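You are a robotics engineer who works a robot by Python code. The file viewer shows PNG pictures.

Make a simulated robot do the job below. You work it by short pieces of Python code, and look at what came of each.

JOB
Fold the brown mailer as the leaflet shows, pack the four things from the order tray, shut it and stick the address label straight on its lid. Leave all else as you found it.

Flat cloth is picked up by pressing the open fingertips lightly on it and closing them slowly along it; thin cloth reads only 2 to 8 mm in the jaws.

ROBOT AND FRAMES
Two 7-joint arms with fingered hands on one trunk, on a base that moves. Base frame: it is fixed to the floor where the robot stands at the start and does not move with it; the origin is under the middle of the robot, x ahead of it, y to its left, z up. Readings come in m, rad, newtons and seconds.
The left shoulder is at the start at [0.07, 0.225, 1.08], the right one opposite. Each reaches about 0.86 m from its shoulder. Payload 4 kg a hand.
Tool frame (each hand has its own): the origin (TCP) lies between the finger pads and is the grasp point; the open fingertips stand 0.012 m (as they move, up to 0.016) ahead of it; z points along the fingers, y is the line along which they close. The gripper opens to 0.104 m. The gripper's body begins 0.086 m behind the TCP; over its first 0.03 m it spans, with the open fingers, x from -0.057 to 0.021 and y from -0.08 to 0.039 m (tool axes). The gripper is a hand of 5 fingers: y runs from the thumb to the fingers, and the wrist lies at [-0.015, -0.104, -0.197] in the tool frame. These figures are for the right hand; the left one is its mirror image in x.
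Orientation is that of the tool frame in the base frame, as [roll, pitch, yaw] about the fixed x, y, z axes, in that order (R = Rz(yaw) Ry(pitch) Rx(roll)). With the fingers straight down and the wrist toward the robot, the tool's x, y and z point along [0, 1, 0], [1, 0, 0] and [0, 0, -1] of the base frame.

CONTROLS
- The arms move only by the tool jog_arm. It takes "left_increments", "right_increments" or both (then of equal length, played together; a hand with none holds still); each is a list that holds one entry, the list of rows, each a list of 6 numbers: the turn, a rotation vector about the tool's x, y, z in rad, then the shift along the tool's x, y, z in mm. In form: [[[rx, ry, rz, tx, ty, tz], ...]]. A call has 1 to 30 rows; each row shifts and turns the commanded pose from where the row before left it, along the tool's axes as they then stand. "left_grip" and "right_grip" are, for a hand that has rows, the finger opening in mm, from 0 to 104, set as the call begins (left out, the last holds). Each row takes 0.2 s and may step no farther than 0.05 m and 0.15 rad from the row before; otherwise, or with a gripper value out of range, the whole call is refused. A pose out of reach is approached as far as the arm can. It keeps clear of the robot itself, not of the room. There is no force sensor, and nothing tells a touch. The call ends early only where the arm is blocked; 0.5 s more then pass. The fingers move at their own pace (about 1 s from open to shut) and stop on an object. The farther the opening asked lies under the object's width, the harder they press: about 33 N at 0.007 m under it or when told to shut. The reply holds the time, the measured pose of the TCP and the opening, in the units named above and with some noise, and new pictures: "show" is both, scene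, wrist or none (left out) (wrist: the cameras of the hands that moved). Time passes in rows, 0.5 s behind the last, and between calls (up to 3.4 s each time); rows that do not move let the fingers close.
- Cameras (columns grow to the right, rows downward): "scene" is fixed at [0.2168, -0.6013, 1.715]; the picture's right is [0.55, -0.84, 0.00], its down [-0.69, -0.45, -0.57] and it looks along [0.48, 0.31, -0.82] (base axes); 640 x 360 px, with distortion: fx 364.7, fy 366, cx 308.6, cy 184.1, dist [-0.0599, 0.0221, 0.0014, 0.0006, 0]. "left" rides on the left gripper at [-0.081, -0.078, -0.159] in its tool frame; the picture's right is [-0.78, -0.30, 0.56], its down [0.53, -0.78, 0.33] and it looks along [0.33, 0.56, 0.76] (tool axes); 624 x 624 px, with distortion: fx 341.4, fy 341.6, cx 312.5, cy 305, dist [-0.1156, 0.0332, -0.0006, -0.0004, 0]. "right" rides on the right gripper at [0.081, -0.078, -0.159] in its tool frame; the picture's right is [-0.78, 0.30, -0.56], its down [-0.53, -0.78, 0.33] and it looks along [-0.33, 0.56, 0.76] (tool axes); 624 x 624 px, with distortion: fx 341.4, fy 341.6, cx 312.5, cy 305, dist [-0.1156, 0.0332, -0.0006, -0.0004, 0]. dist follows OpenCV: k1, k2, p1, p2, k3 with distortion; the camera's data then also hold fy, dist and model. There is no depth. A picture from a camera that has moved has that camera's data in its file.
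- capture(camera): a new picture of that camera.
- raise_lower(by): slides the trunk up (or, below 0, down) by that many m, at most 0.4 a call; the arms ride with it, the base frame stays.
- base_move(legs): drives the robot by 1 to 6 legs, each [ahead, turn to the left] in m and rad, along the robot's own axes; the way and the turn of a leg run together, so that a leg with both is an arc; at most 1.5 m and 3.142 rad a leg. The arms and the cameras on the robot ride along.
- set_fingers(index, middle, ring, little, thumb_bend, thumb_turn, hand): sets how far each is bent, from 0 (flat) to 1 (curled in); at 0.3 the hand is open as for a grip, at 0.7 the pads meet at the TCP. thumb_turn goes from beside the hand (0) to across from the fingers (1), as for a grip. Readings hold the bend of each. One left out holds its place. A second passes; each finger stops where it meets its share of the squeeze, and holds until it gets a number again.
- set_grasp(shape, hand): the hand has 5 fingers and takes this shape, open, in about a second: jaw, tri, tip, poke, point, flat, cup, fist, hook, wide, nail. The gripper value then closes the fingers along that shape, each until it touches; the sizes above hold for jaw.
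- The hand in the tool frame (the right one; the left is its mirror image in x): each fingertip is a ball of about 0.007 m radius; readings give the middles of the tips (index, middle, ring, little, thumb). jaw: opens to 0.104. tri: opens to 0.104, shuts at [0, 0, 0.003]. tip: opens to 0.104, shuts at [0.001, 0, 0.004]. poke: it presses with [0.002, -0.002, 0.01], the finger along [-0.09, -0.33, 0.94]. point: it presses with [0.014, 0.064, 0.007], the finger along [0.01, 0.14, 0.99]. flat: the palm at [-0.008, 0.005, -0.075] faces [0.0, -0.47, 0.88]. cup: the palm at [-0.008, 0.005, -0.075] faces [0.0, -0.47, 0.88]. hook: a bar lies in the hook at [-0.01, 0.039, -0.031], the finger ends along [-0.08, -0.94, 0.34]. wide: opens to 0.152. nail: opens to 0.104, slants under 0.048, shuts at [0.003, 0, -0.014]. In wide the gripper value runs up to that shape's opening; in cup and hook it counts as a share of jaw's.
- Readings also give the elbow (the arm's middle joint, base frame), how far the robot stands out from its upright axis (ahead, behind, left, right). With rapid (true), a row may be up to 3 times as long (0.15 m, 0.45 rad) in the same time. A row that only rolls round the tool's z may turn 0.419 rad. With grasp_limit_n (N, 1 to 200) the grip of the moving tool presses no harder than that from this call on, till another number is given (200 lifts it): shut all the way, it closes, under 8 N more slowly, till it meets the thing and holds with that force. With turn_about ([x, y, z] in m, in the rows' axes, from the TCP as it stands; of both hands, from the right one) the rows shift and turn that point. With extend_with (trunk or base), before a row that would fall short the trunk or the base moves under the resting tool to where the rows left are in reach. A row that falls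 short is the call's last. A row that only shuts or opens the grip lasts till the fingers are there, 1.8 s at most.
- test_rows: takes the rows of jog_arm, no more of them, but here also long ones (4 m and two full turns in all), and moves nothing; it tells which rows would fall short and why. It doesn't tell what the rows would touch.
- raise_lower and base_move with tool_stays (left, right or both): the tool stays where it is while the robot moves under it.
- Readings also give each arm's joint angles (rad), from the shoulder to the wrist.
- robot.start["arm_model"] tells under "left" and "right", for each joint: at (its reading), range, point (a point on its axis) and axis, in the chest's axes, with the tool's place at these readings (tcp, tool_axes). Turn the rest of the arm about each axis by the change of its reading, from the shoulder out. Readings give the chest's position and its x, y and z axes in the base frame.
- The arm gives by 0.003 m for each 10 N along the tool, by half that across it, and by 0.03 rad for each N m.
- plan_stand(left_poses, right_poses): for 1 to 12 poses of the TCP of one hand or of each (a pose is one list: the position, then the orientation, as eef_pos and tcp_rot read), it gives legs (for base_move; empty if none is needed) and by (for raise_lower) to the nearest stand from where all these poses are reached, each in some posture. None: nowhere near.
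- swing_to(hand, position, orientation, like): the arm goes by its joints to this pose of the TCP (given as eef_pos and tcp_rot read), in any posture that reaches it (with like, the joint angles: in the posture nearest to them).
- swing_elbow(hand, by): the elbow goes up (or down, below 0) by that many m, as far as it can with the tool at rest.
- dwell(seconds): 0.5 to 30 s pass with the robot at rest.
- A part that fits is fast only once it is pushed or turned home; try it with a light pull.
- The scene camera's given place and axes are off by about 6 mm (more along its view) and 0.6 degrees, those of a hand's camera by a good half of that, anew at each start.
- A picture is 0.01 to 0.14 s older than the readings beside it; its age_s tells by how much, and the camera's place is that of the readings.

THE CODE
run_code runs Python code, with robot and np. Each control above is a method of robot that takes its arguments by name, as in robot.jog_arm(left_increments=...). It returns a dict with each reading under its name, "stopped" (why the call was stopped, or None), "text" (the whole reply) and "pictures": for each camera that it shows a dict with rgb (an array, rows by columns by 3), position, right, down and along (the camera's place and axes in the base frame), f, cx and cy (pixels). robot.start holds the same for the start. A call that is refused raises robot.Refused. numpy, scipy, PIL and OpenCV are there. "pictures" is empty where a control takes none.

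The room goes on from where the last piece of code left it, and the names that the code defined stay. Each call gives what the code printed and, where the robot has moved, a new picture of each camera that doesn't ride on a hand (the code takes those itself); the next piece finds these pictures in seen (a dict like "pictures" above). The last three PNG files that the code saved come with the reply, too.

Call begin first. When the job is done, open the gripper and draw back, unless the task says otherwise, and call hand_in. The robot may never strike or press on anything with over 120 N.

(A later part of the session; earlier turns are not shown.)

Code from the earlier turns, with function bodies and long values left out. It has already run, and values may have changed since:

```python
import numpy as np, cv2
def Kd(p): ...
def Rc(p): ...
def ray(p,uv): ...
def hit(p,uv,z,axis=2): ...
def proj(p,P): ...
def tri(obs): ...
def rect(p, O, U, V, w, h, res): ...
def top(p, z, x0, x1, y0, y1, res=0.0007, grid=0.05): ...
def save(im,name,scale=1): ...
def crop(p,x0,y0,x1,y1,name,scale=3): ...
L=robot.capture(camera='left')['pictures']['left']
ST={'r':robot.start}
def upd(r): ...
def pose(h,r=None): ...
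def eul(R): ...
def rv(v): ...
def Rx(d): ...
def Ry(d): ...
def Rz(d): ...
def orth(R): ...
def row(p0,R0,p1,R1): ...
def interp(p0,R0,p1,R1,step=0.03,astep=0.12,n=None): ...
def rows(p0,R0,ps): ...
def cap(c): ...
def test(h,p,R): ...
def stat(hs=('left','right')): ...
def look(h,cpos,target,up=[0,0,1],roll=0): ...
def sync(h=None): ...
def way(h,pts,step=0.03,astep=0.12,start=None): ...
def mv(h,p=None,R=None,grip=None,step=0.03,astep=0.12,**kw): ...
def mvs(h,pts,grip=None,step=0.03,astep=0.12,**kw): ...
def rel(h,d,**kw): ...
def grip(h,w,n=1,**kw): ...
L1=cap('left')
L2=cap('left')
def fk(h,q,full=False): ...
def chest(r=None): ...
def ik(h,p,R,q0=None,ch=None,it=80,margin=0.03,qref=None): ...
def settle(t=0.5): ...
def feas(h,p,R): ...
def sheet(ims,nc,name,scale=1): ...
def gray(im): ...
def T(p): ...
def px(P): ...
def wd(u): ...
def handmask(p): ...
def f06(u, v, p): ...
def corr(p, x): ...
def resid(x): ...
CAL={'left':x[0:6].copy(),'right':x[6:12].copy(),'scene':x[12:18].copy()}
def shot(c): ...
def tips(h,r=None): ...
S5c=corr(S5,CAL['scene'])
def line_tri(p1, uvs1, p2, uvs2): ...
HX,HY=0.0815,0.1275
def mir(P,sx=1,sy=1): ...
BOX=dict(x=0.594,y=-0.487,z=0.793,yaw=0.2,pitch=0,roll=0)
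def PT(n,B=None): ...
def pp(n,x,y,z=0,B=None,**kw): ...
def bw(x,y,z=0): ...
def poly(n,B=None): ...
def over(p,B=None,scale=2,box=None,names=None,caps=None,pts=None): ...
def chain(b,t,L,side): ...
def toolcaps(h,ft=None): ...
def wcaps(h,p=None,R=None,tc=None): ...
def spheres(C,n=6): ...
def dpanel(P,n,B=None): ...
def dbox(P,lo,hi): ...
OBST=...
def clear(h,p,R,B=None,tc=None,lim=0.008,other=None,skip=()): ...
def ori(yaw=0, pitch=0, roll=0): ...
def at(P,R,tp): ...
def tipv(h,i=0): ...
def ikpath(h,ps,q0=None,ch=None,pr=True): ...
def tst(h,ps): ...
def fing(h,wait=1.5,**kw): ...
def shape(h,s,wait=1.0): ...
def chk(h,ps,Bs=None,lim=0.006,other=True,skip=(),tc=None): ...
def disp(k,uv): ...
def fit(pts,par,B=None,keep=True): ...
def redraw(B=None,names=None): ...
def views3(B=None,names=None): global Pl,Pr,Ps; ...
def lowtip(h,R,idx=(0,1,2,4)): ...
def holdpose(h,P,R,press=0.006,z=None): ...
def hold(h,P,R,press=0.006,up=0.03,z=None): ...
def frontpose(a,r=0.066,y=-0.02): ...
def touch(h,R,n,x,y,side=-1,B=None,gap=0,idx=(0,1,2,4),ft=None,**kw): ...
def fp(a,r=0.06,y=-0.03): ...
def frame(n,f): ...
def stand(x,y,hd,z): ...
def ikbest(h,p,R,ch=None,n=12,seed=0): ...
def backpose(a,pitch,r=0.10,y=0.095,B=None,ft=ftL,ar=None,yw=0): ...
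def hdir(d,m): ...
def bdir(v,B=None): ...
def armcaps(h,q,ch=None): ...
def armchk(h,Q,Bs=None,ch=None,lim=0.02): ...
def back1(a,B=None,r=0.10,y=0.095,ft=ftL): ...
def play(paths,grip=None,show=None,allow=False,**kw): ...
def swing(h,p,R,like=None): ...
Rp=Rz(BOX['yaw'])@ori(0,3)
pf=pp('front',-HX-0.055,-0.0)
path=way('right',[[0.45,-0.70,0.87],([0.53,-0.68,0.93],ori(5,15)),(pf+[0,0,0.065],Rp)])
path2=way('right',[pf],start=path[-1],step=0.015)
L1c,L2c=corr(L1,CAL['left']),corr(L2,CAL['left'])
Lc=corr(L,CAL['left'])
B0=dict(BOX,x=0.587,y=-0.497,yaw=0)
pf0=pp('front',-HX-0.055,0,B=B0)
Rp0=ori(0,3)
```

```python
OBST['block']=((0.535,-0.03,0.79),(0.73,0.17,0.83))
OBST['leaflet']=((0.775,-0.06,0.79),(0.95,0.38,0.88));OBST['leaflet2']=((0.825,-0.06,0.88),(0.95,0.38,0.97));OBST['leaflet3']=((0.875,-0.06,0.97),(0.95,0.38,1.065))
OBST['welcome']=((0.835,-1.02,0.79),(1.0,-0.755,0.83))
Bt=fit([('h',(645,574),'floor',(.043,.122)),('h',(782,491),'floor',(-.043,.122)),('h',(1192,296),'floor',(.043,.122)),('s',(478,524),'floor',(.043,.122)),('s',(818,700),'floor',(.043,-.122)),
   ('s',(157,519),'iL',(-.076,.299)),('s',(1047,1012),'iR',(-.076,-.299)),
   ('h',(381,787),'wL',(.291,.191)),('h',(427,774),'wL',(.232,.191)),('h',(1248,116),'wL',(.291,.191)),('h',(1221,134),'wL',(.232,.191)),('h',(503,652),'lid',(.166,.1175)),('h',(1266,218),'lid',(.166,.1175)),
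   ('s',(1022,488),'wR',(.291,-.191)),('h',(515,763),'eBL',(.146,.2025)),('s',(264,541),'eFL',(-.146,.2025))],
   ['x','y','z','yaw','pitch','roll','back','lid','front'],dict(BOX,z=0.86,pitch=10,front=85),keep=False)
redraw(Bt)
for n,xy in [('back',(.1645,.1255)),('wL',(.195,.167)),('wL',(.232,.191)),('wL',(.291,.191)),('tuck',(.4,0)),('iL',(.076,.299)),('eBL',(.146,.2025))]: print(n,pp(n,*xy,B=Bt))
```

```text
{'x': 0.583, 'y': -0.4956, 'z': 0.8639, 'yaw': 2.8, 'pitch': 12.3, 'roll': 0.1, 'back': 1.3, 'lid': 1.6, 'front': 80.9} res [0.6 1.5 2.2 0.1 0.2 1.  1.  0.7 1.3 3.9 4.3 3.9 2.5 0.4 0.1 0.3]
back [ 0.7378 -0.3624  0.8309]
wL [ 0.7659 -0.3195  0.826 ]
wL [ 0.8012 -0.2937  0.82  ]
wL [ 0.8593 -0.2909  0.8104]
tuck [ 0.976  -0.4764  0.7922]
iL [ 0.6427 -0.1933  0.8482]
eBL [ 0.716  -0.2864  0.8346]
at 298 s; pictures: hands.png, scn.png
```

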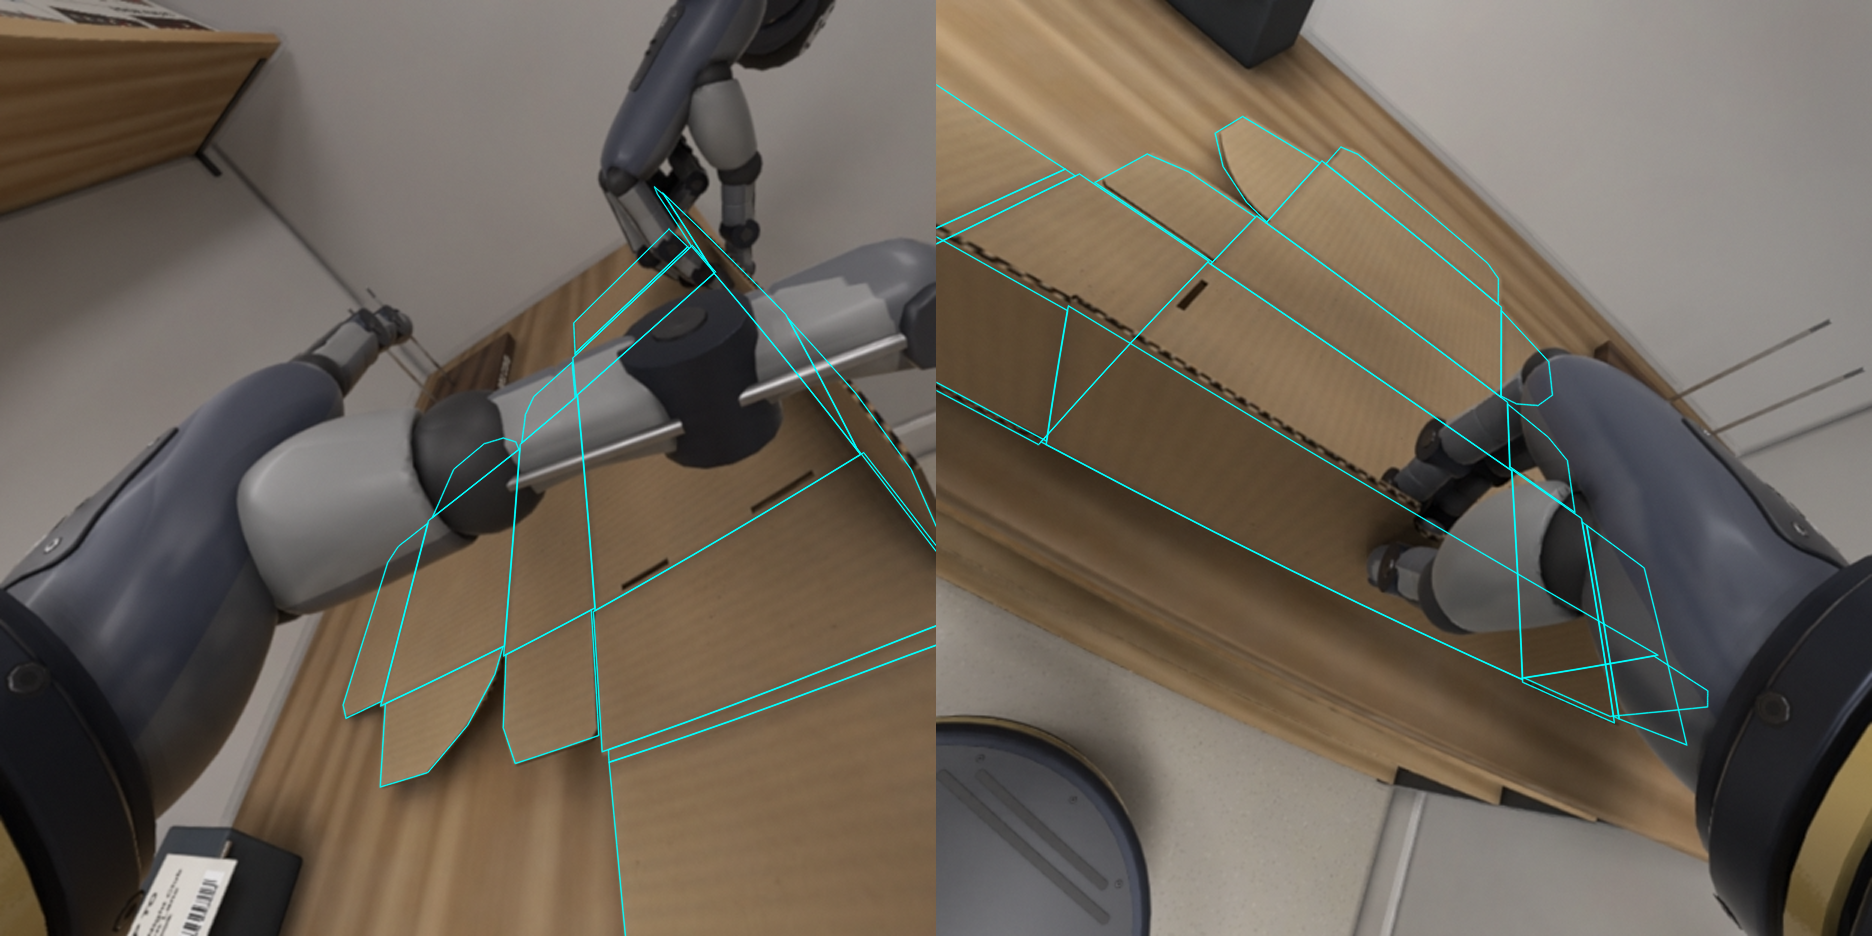

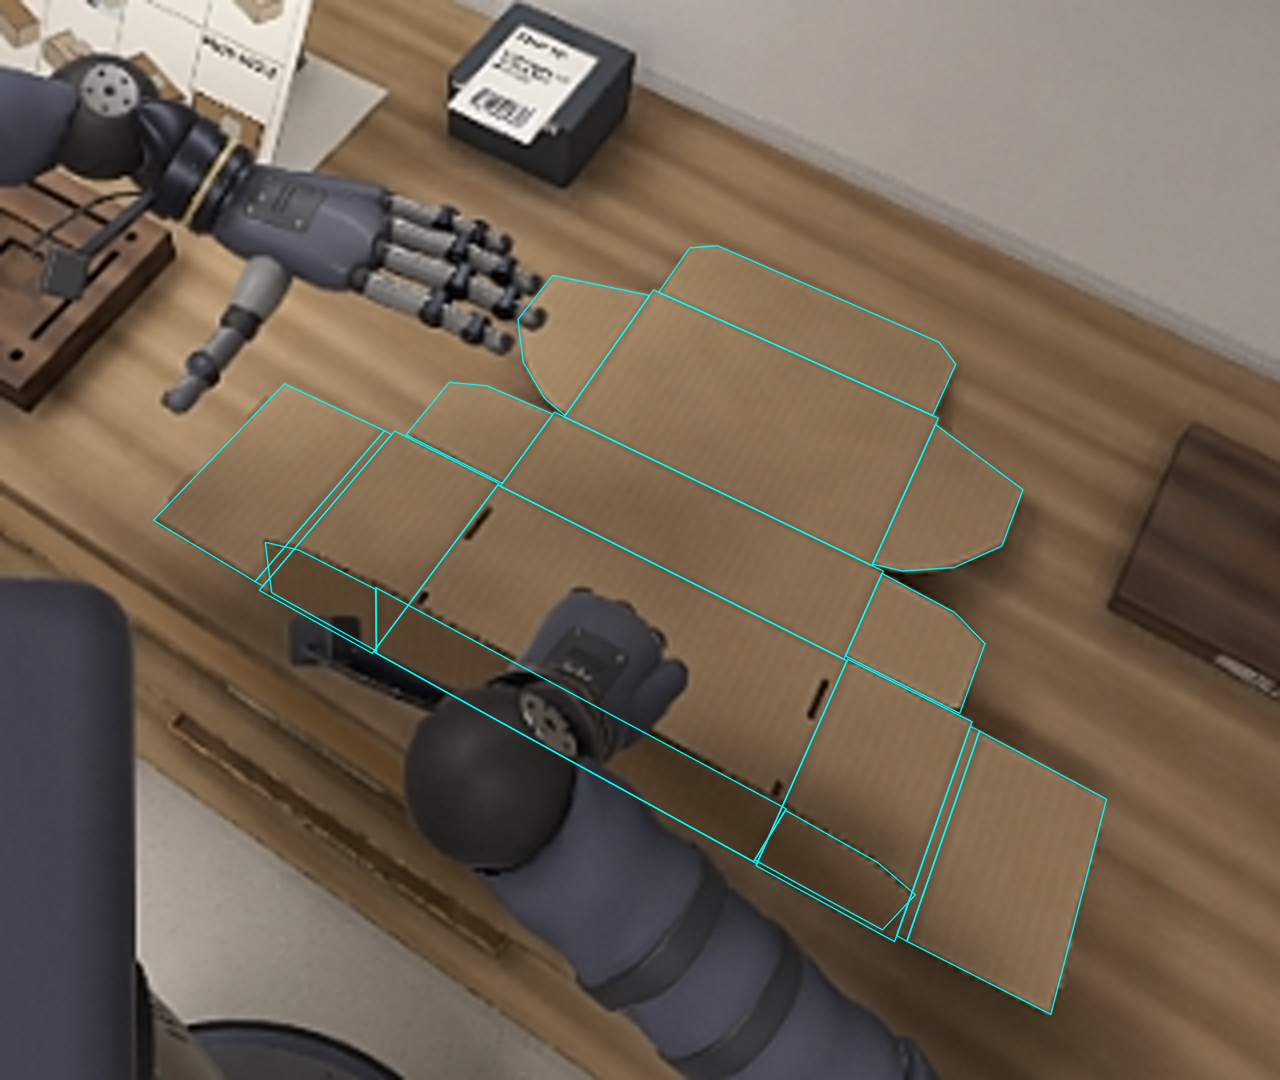

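```python
mv('right',pf0+[0,0,0.14],ori(-2,-4),step=0.01,astep=0.02);settle()
fing('left',index=0,wait=1.5)
views3(dict(Bt,z=0.905,pitch=18,x=0.58))
ftL=np.array(ST['r']['left_fingertips']);print(ftL)
```

```text
[[-0.0118  0.0959 -0.0246]
 [ 0.01    0.1061 -0.0192]
 [ 0.0329  0.0968 -0.0234]
 [ 0.0541  0.0759 -0.0357]
 [-0.1066 -0.0451 -0.0899]]
at 304 s; pictures: scene, hands.png, scn.png
```

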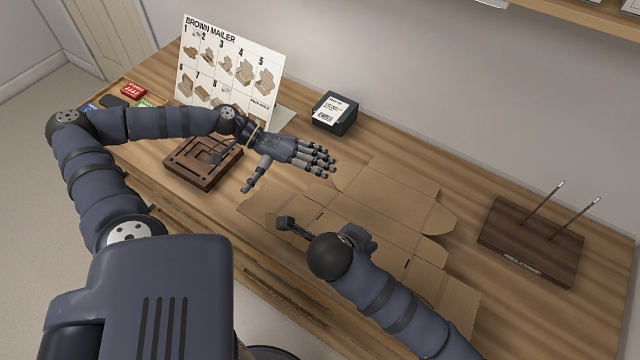

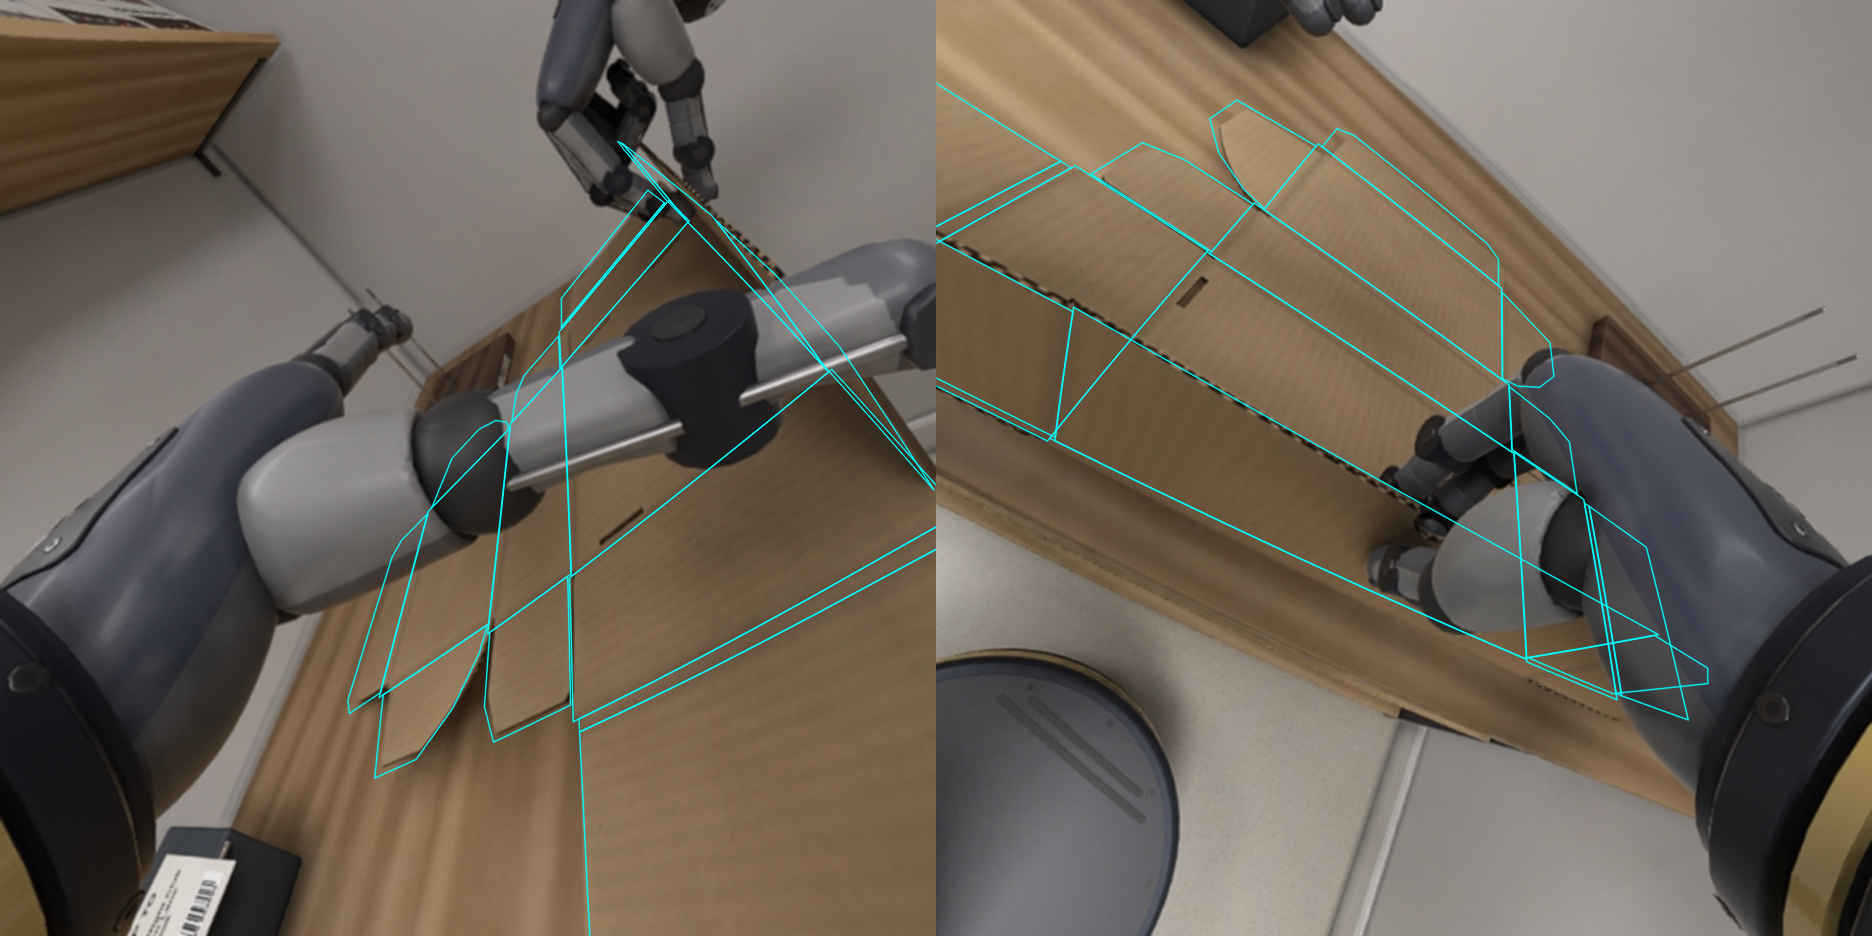

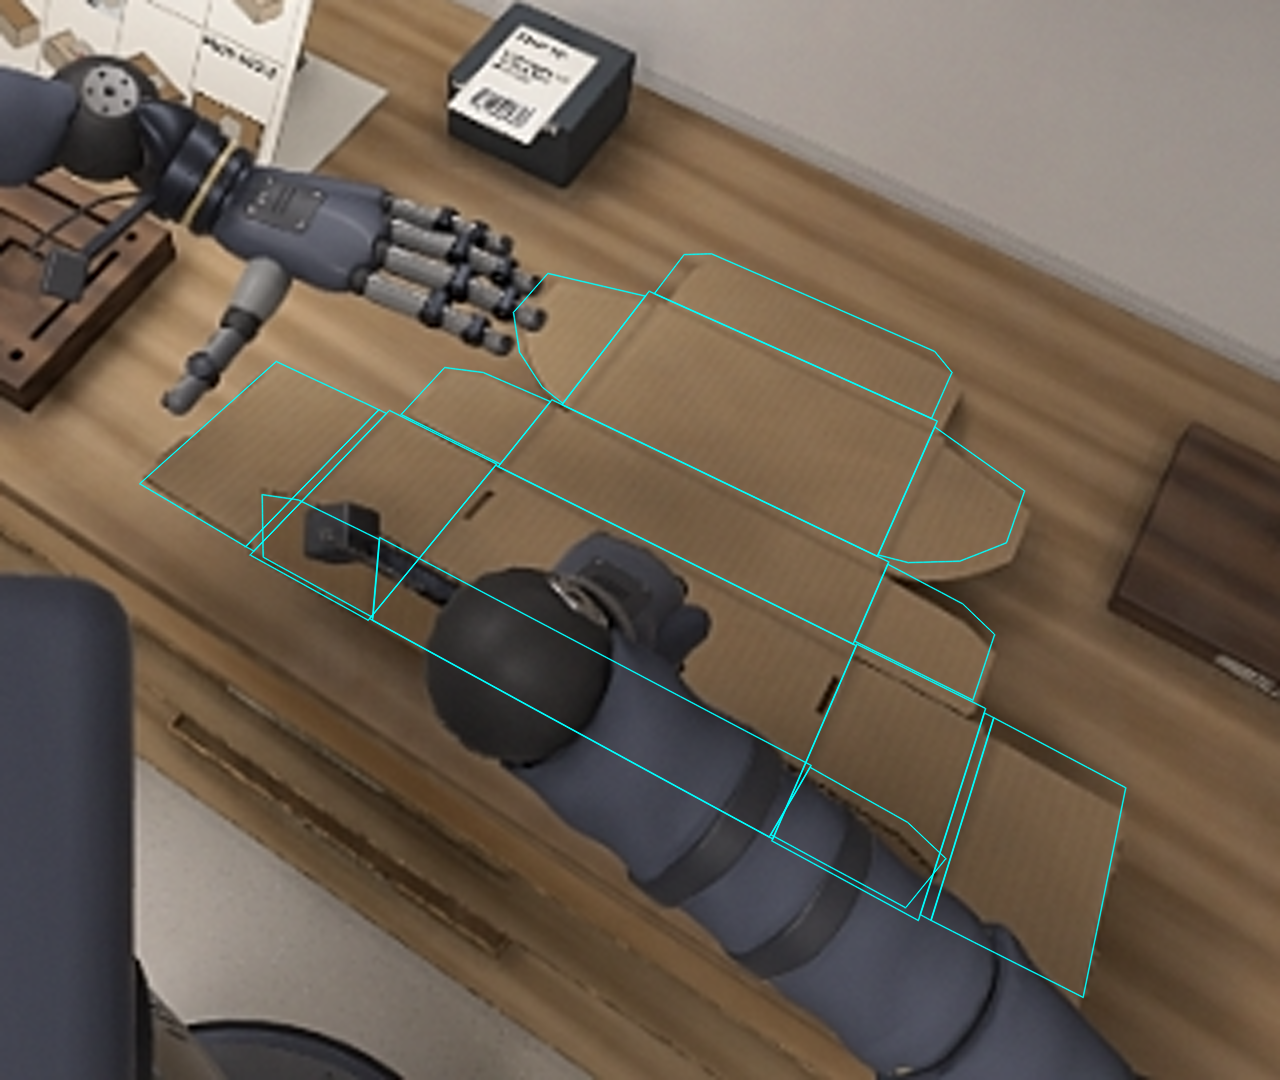

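```python
Bt=dict(Bt,z=0.903,pitch=18,x=0.574,y=-0.499,yaw=1.2)
tpL=ftL[0]
ro=np.radians(8)
Ri=hdir([0.06,-1,-0.22],[-np.sin(ro),0,-np.cos(ro)])
Ra=hdir([0.12,-1,-0.36],[-np.sin(ro),0,-np.cos(ro)])
path=way('left',[at([0.76,-0.27,0.93],Ra,tpL),at([0.77,-0.27,0.825],Ra,tpL),at([0.775,-0.31,0.813],hdir([0.08,-1,-0.3],[-np.sin(ro),0,-np.cos(ro)]),tpL),at([0.778,-0.40,0.813],Ri,tpL)],step=0.02)
chk('left',path,Bt,lim=0.015);w,m,Q=ikpath('left',path);armchk('left',Q,Bt);tst('left',path)
print(clear('left',*path[-1],Bt,lim=0.03))
print((ftL@Ri.T+path[-1][0]))
```

```text
left near: {'leaflet': ('wrist', -27, 18), 'wL': ('f31', -10, 22), 'leaflet2': ('wrist', 2, 18), 'table': ('f32', 6, 22), 'lid': ('f01', 0, 23)}
left ik worst 0.0001 margin 0.33 q end [ 1.01  0.7  -1.66  0.48 -0.13  1.25  1.22] elbow [ 0.53 -0.14  1.04]
left arm near: {'leaflet2': ('fore', 1, 18), 'leaflet': ('fore', -29, 18)}
left every row is in reach
{'lid': ('f01', 0), 'wL': ('palm', -10), 'iL': ('cam', 29), 'table': ('f32', 6)}
[[ 0.778  -0.4     0.813 ]
 [ 0.8005 -0.4095  0.8097]
 [ 0.8221 -0.3973  0.8061]
 [ 0.8411 -0.3713  0.8049]
 [ 0.6698 -0.2539  0.8218]]
at 304 s; pictures: scene
```

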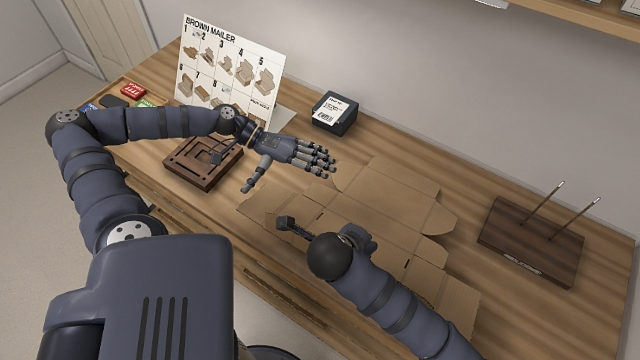

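```python
for k in ['leaflet','leaflet2','leaflet3']: OBST.pop(k,None)
for i in range(9):
    z0=0.79+i*0.03;OBST['lf%d'%i]=((0.775+0.57*(z0-0.796),-0.06,z0),(0.95,0.38,z0+0.03))
mv('right',pf0+[0.0,-0.026,0.18],ori(-2,-10),step=0.008,astep=0.02);settle()
Bt=dict(Bt,z=0.935,pitch=23,x=0.562,y=-0.524,yaw=1.5)
views3(Bt)
```

```text
at 306 s; pictures: scene, hands.png, scn.png
```

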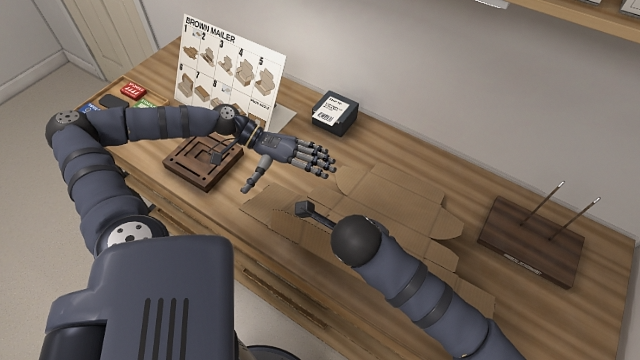

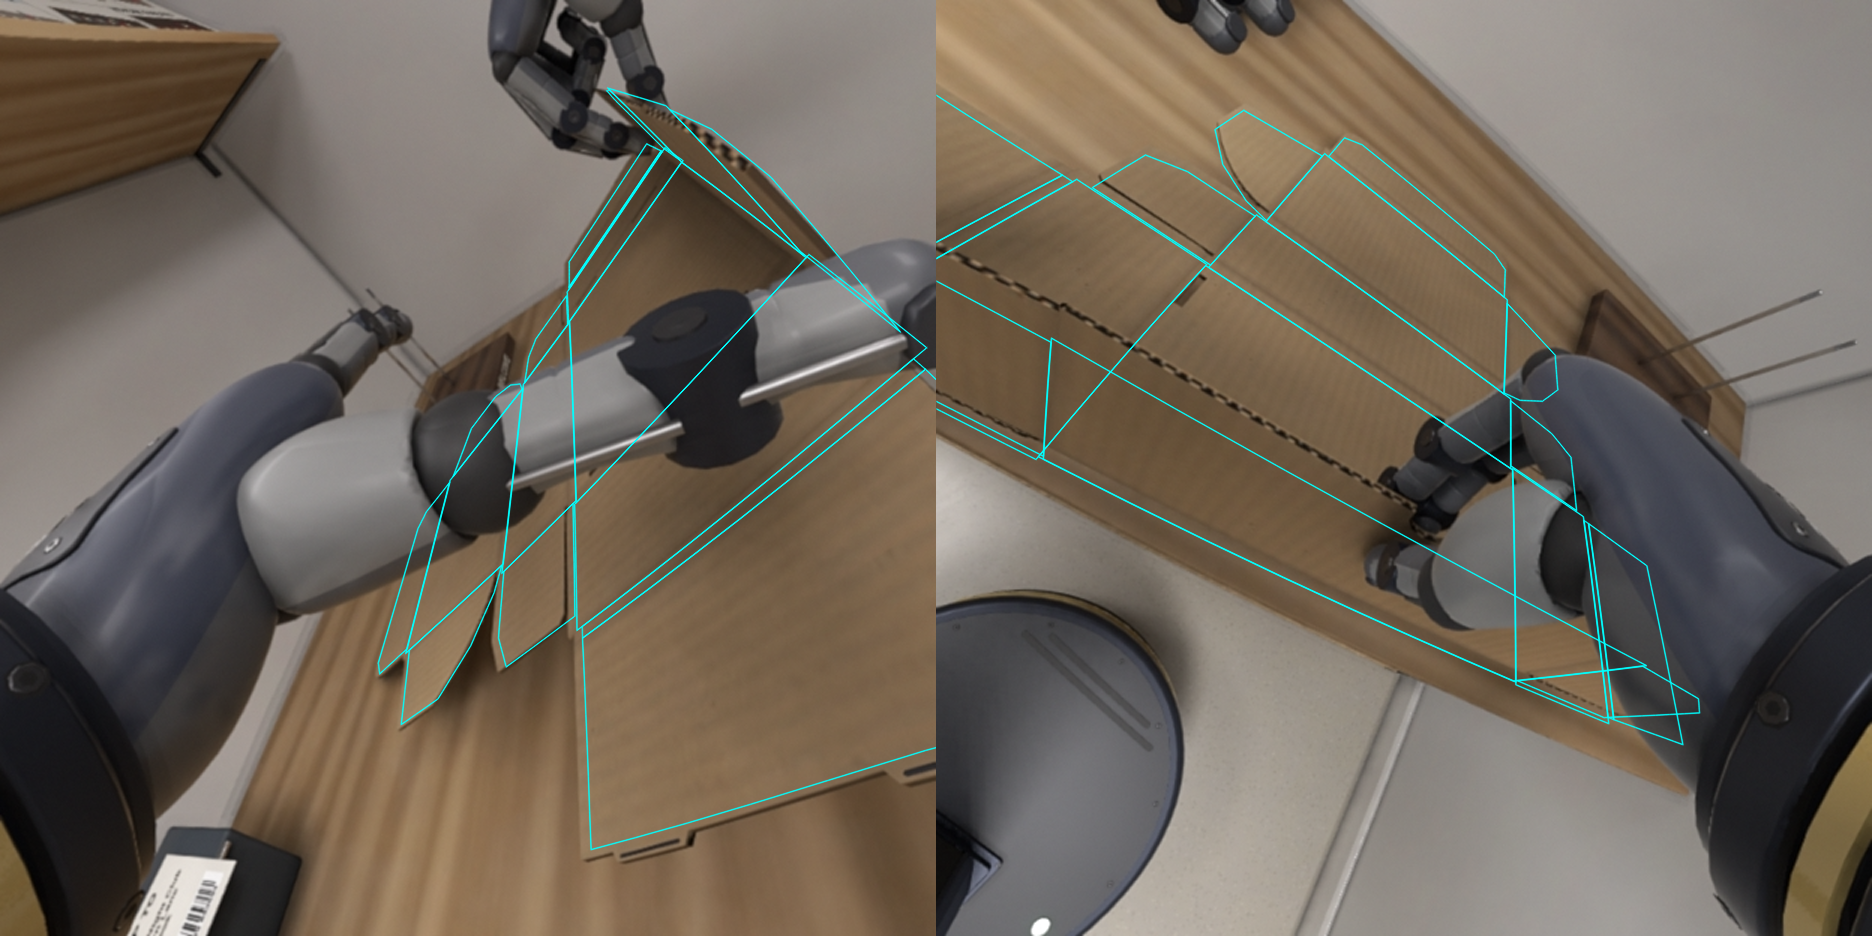

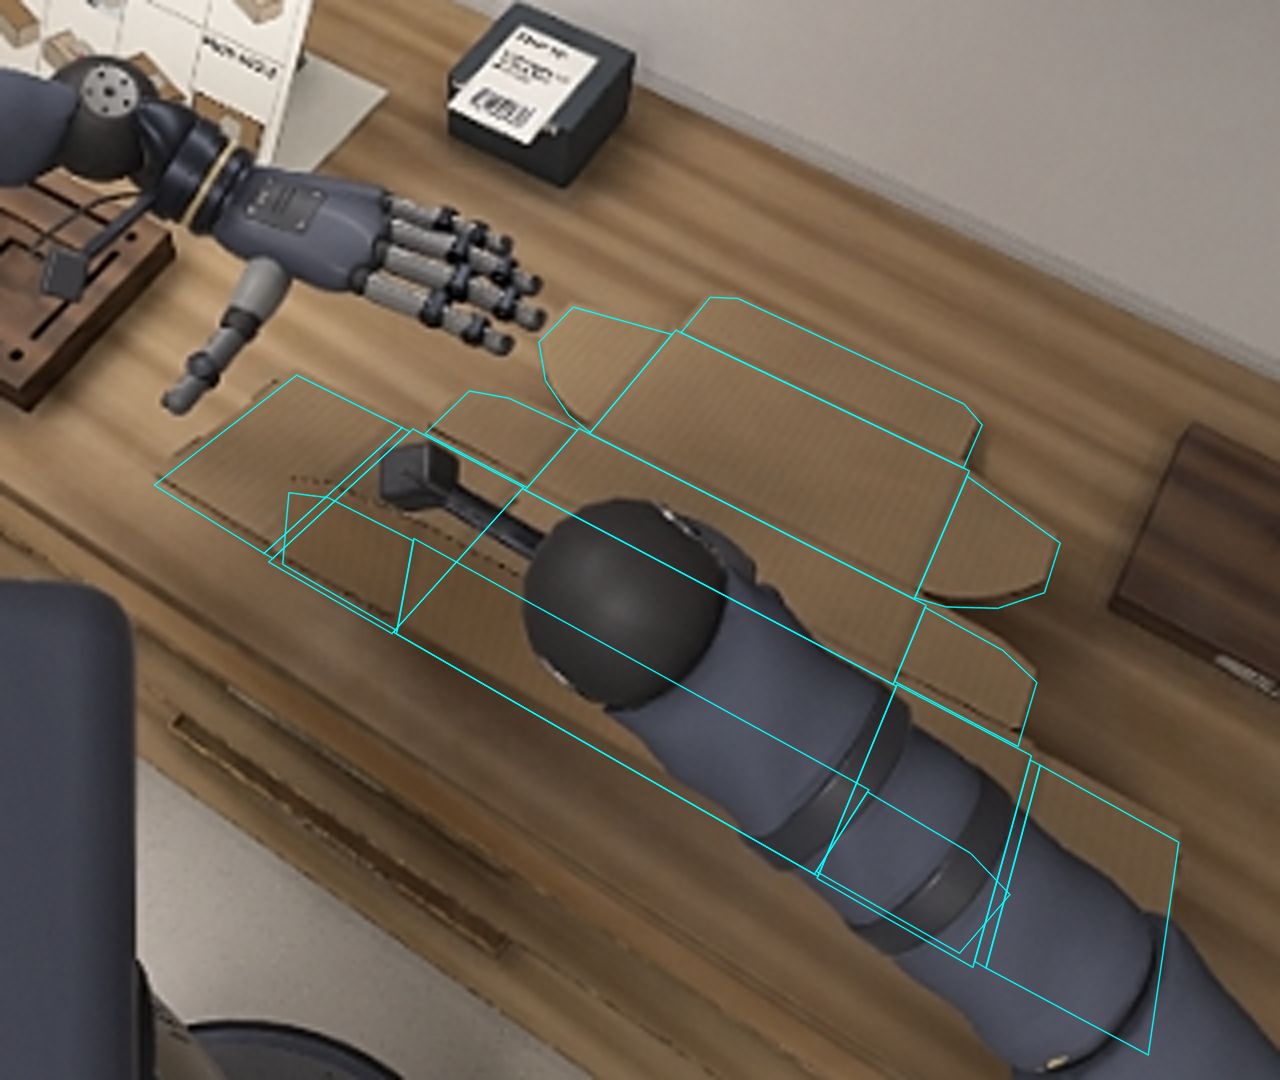

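```python
Bt=dict(Bt,x=0.566,front=88,yaw=2)
m_=[-np.sin(ro),0,-np.cos(ro)]
Ri=hdir([0.0,-1,-0.25],m_);Ra=hdir([0.03,-1,-0.40],m_)
path=way('left',[at([0.755,-0.32,0.96],Ra,tpL),at([0.757,-0.32,0.835],Ra,tpL),at([0.76,-0.36,0.82],hdir([0.02,-1,-0.34],m_),tpL),at([0.765,-0.43,0.815],Ri,tpL)],step=0.02)
w1=chk('left',path,Bt,lim=0.015);w,m,Q=ikpath('left',path);armchk('left',Q,Bt);ok=tst('left',path)
print(clear('left',*path[-1],Bt,lim=0.03))
print((ftL@Ri.T+path[-1][0]))
```

```text
left near: {'wL': ('f31', -10, 18), 'lf3': ('wrist', 15, 15), 'table': ('f32', 8, 21), 'lid': ('f31', 1, 21)}
left ik worst 0.0 margin 0.58 q end [ 1.03  0.72 -1.61  0.62 -0.25  1.18  1.28] elbow [ 0.53 -0.14  1.05]
left arm near: {'lf3': ('fore', 12, 15), 'lf2': ('fore', 18, 16)}
left every row is in reach
{'lid': ('f31', 1), 'tuck': ('f31', 24), 'wL': ('f30', -10), 'table': ('f32', 8)}
[[ 0.765  -0.43    0.815 ]
 [ 0.7869 -0.4408  0.8114]
 [ 0.8092 -0.4298  0.8081]
 [ 0.8297 -0.4049  0.8075]
 [ 0.6657 -0.278   0.8283]]
at 306 s; pictures: scene
```

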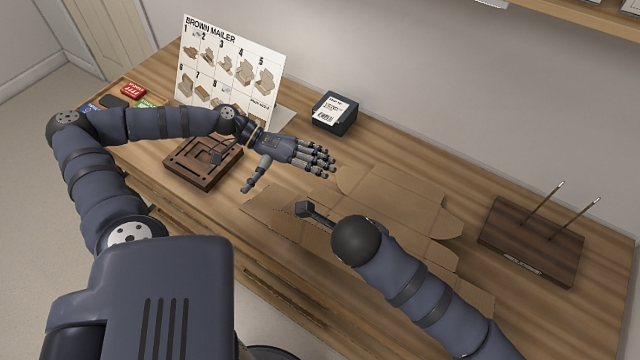

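```python
path=way('left',[at([0.745,-0.32,0.96],Ra,tpL),at([0.747,-0.32,0.84],Ra,tpL)],step=0.02)
play({'left':path});settle()
path=way('left',[at([0.75,-0.36,0.82],hdir([0.02,-1,-0.34],m_),tpL),at([0.76,-0.43,0.814],Ri,tpL)],step=0.01)
play({'left':path});settle()
print(tips('left'))
views3(Bt)
```

```text
[[ 0.7601 -0.4308  0.813 ]
 [ 0.7829 -0.4416  0.8086]
 [ 0.8043 -0.4306  0.8061]
 [ 0.8248 -0.4057  0.8058]
 [ 0.6604 -0.2777  0.8281]]
at 313 s; pictures: scene, hands.png, scn.png
```

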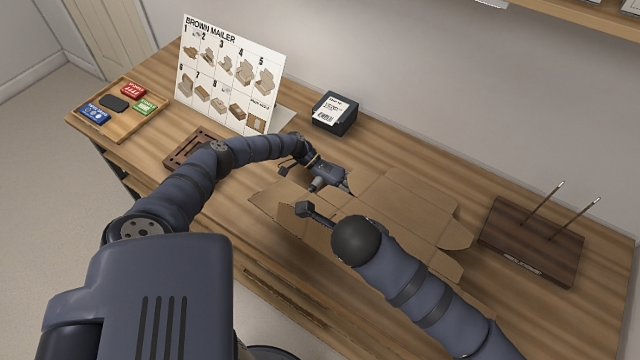

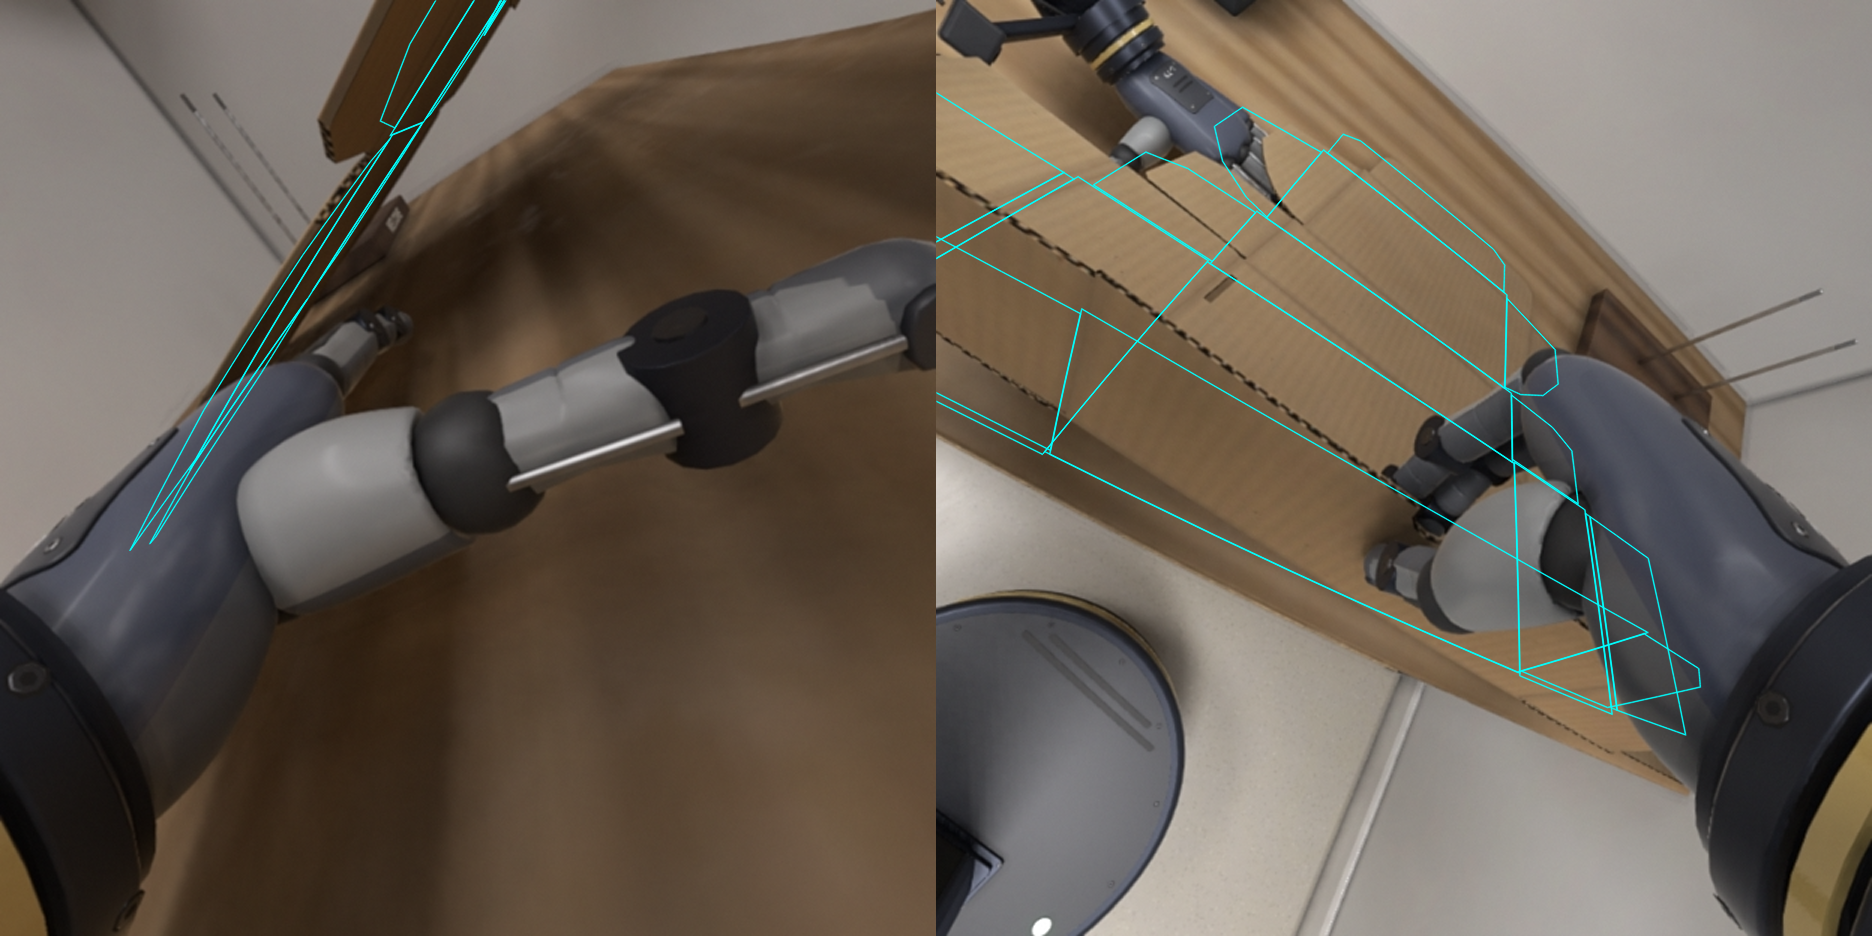

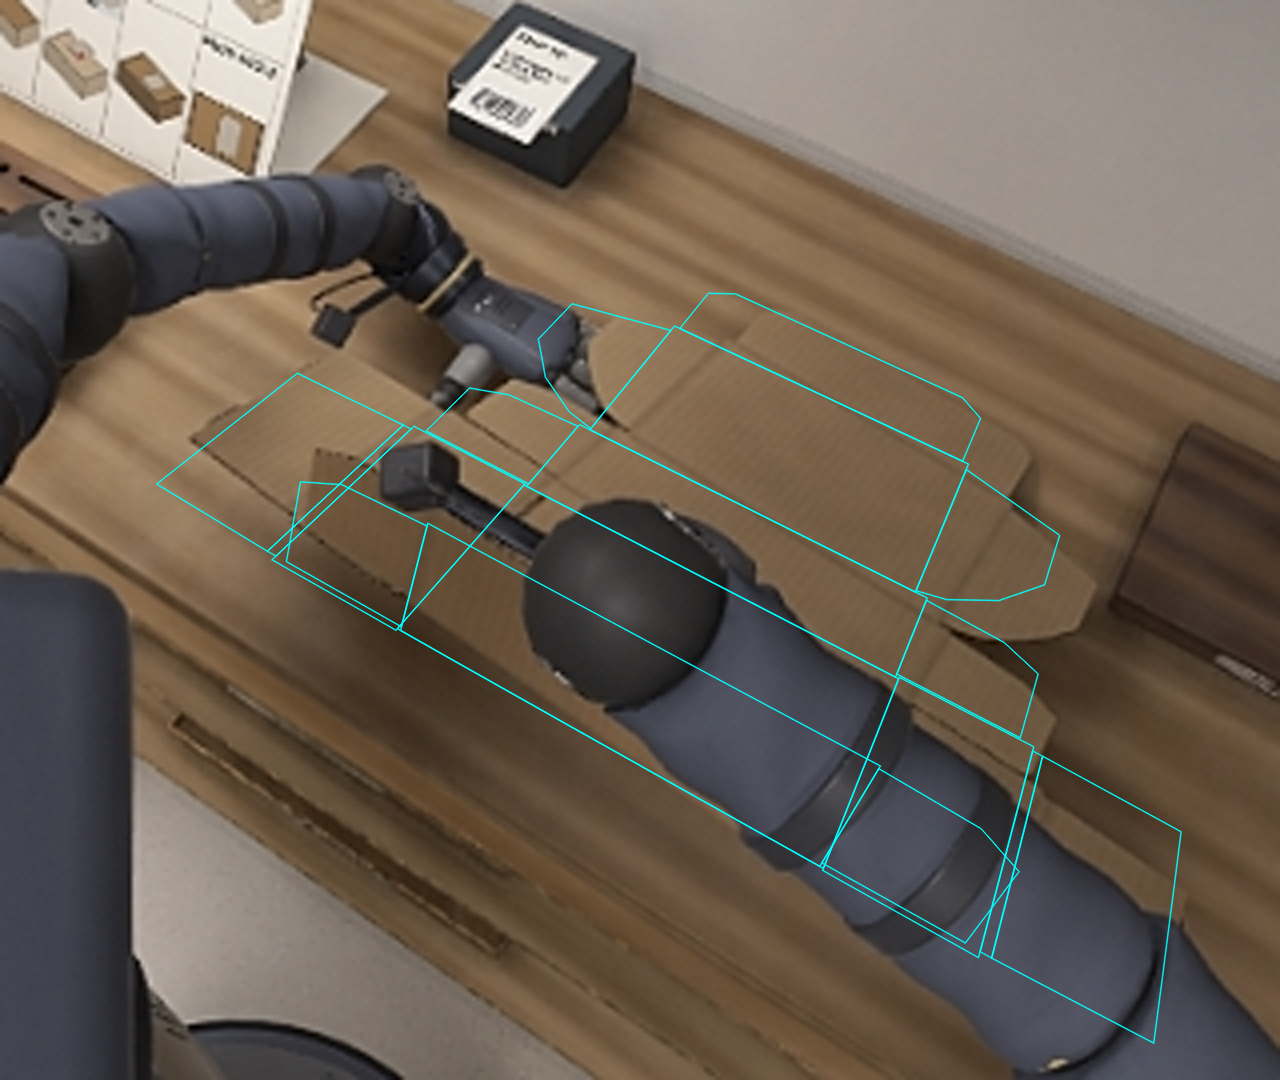

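```python
Rl=hdir([0.0,-1,0.0],m_)
play({'left':way('left',[at([0.765,-0.435,0.86],Rl,tpL)],step=0.008,astep=0.03),
      'right':way('right',[(pf0+[-0.018,-0.005,0.075],ori(3,0))],step=0.008,astep=0.03)});settle()
Bt=dict(Bt,z=0.865,pitch=0,x=0.567,y=-0.51,yaw=-2,front=90)
views3(Bt)
```

```text
at 317 s; pictures: scene, hands.png, scn.png
```

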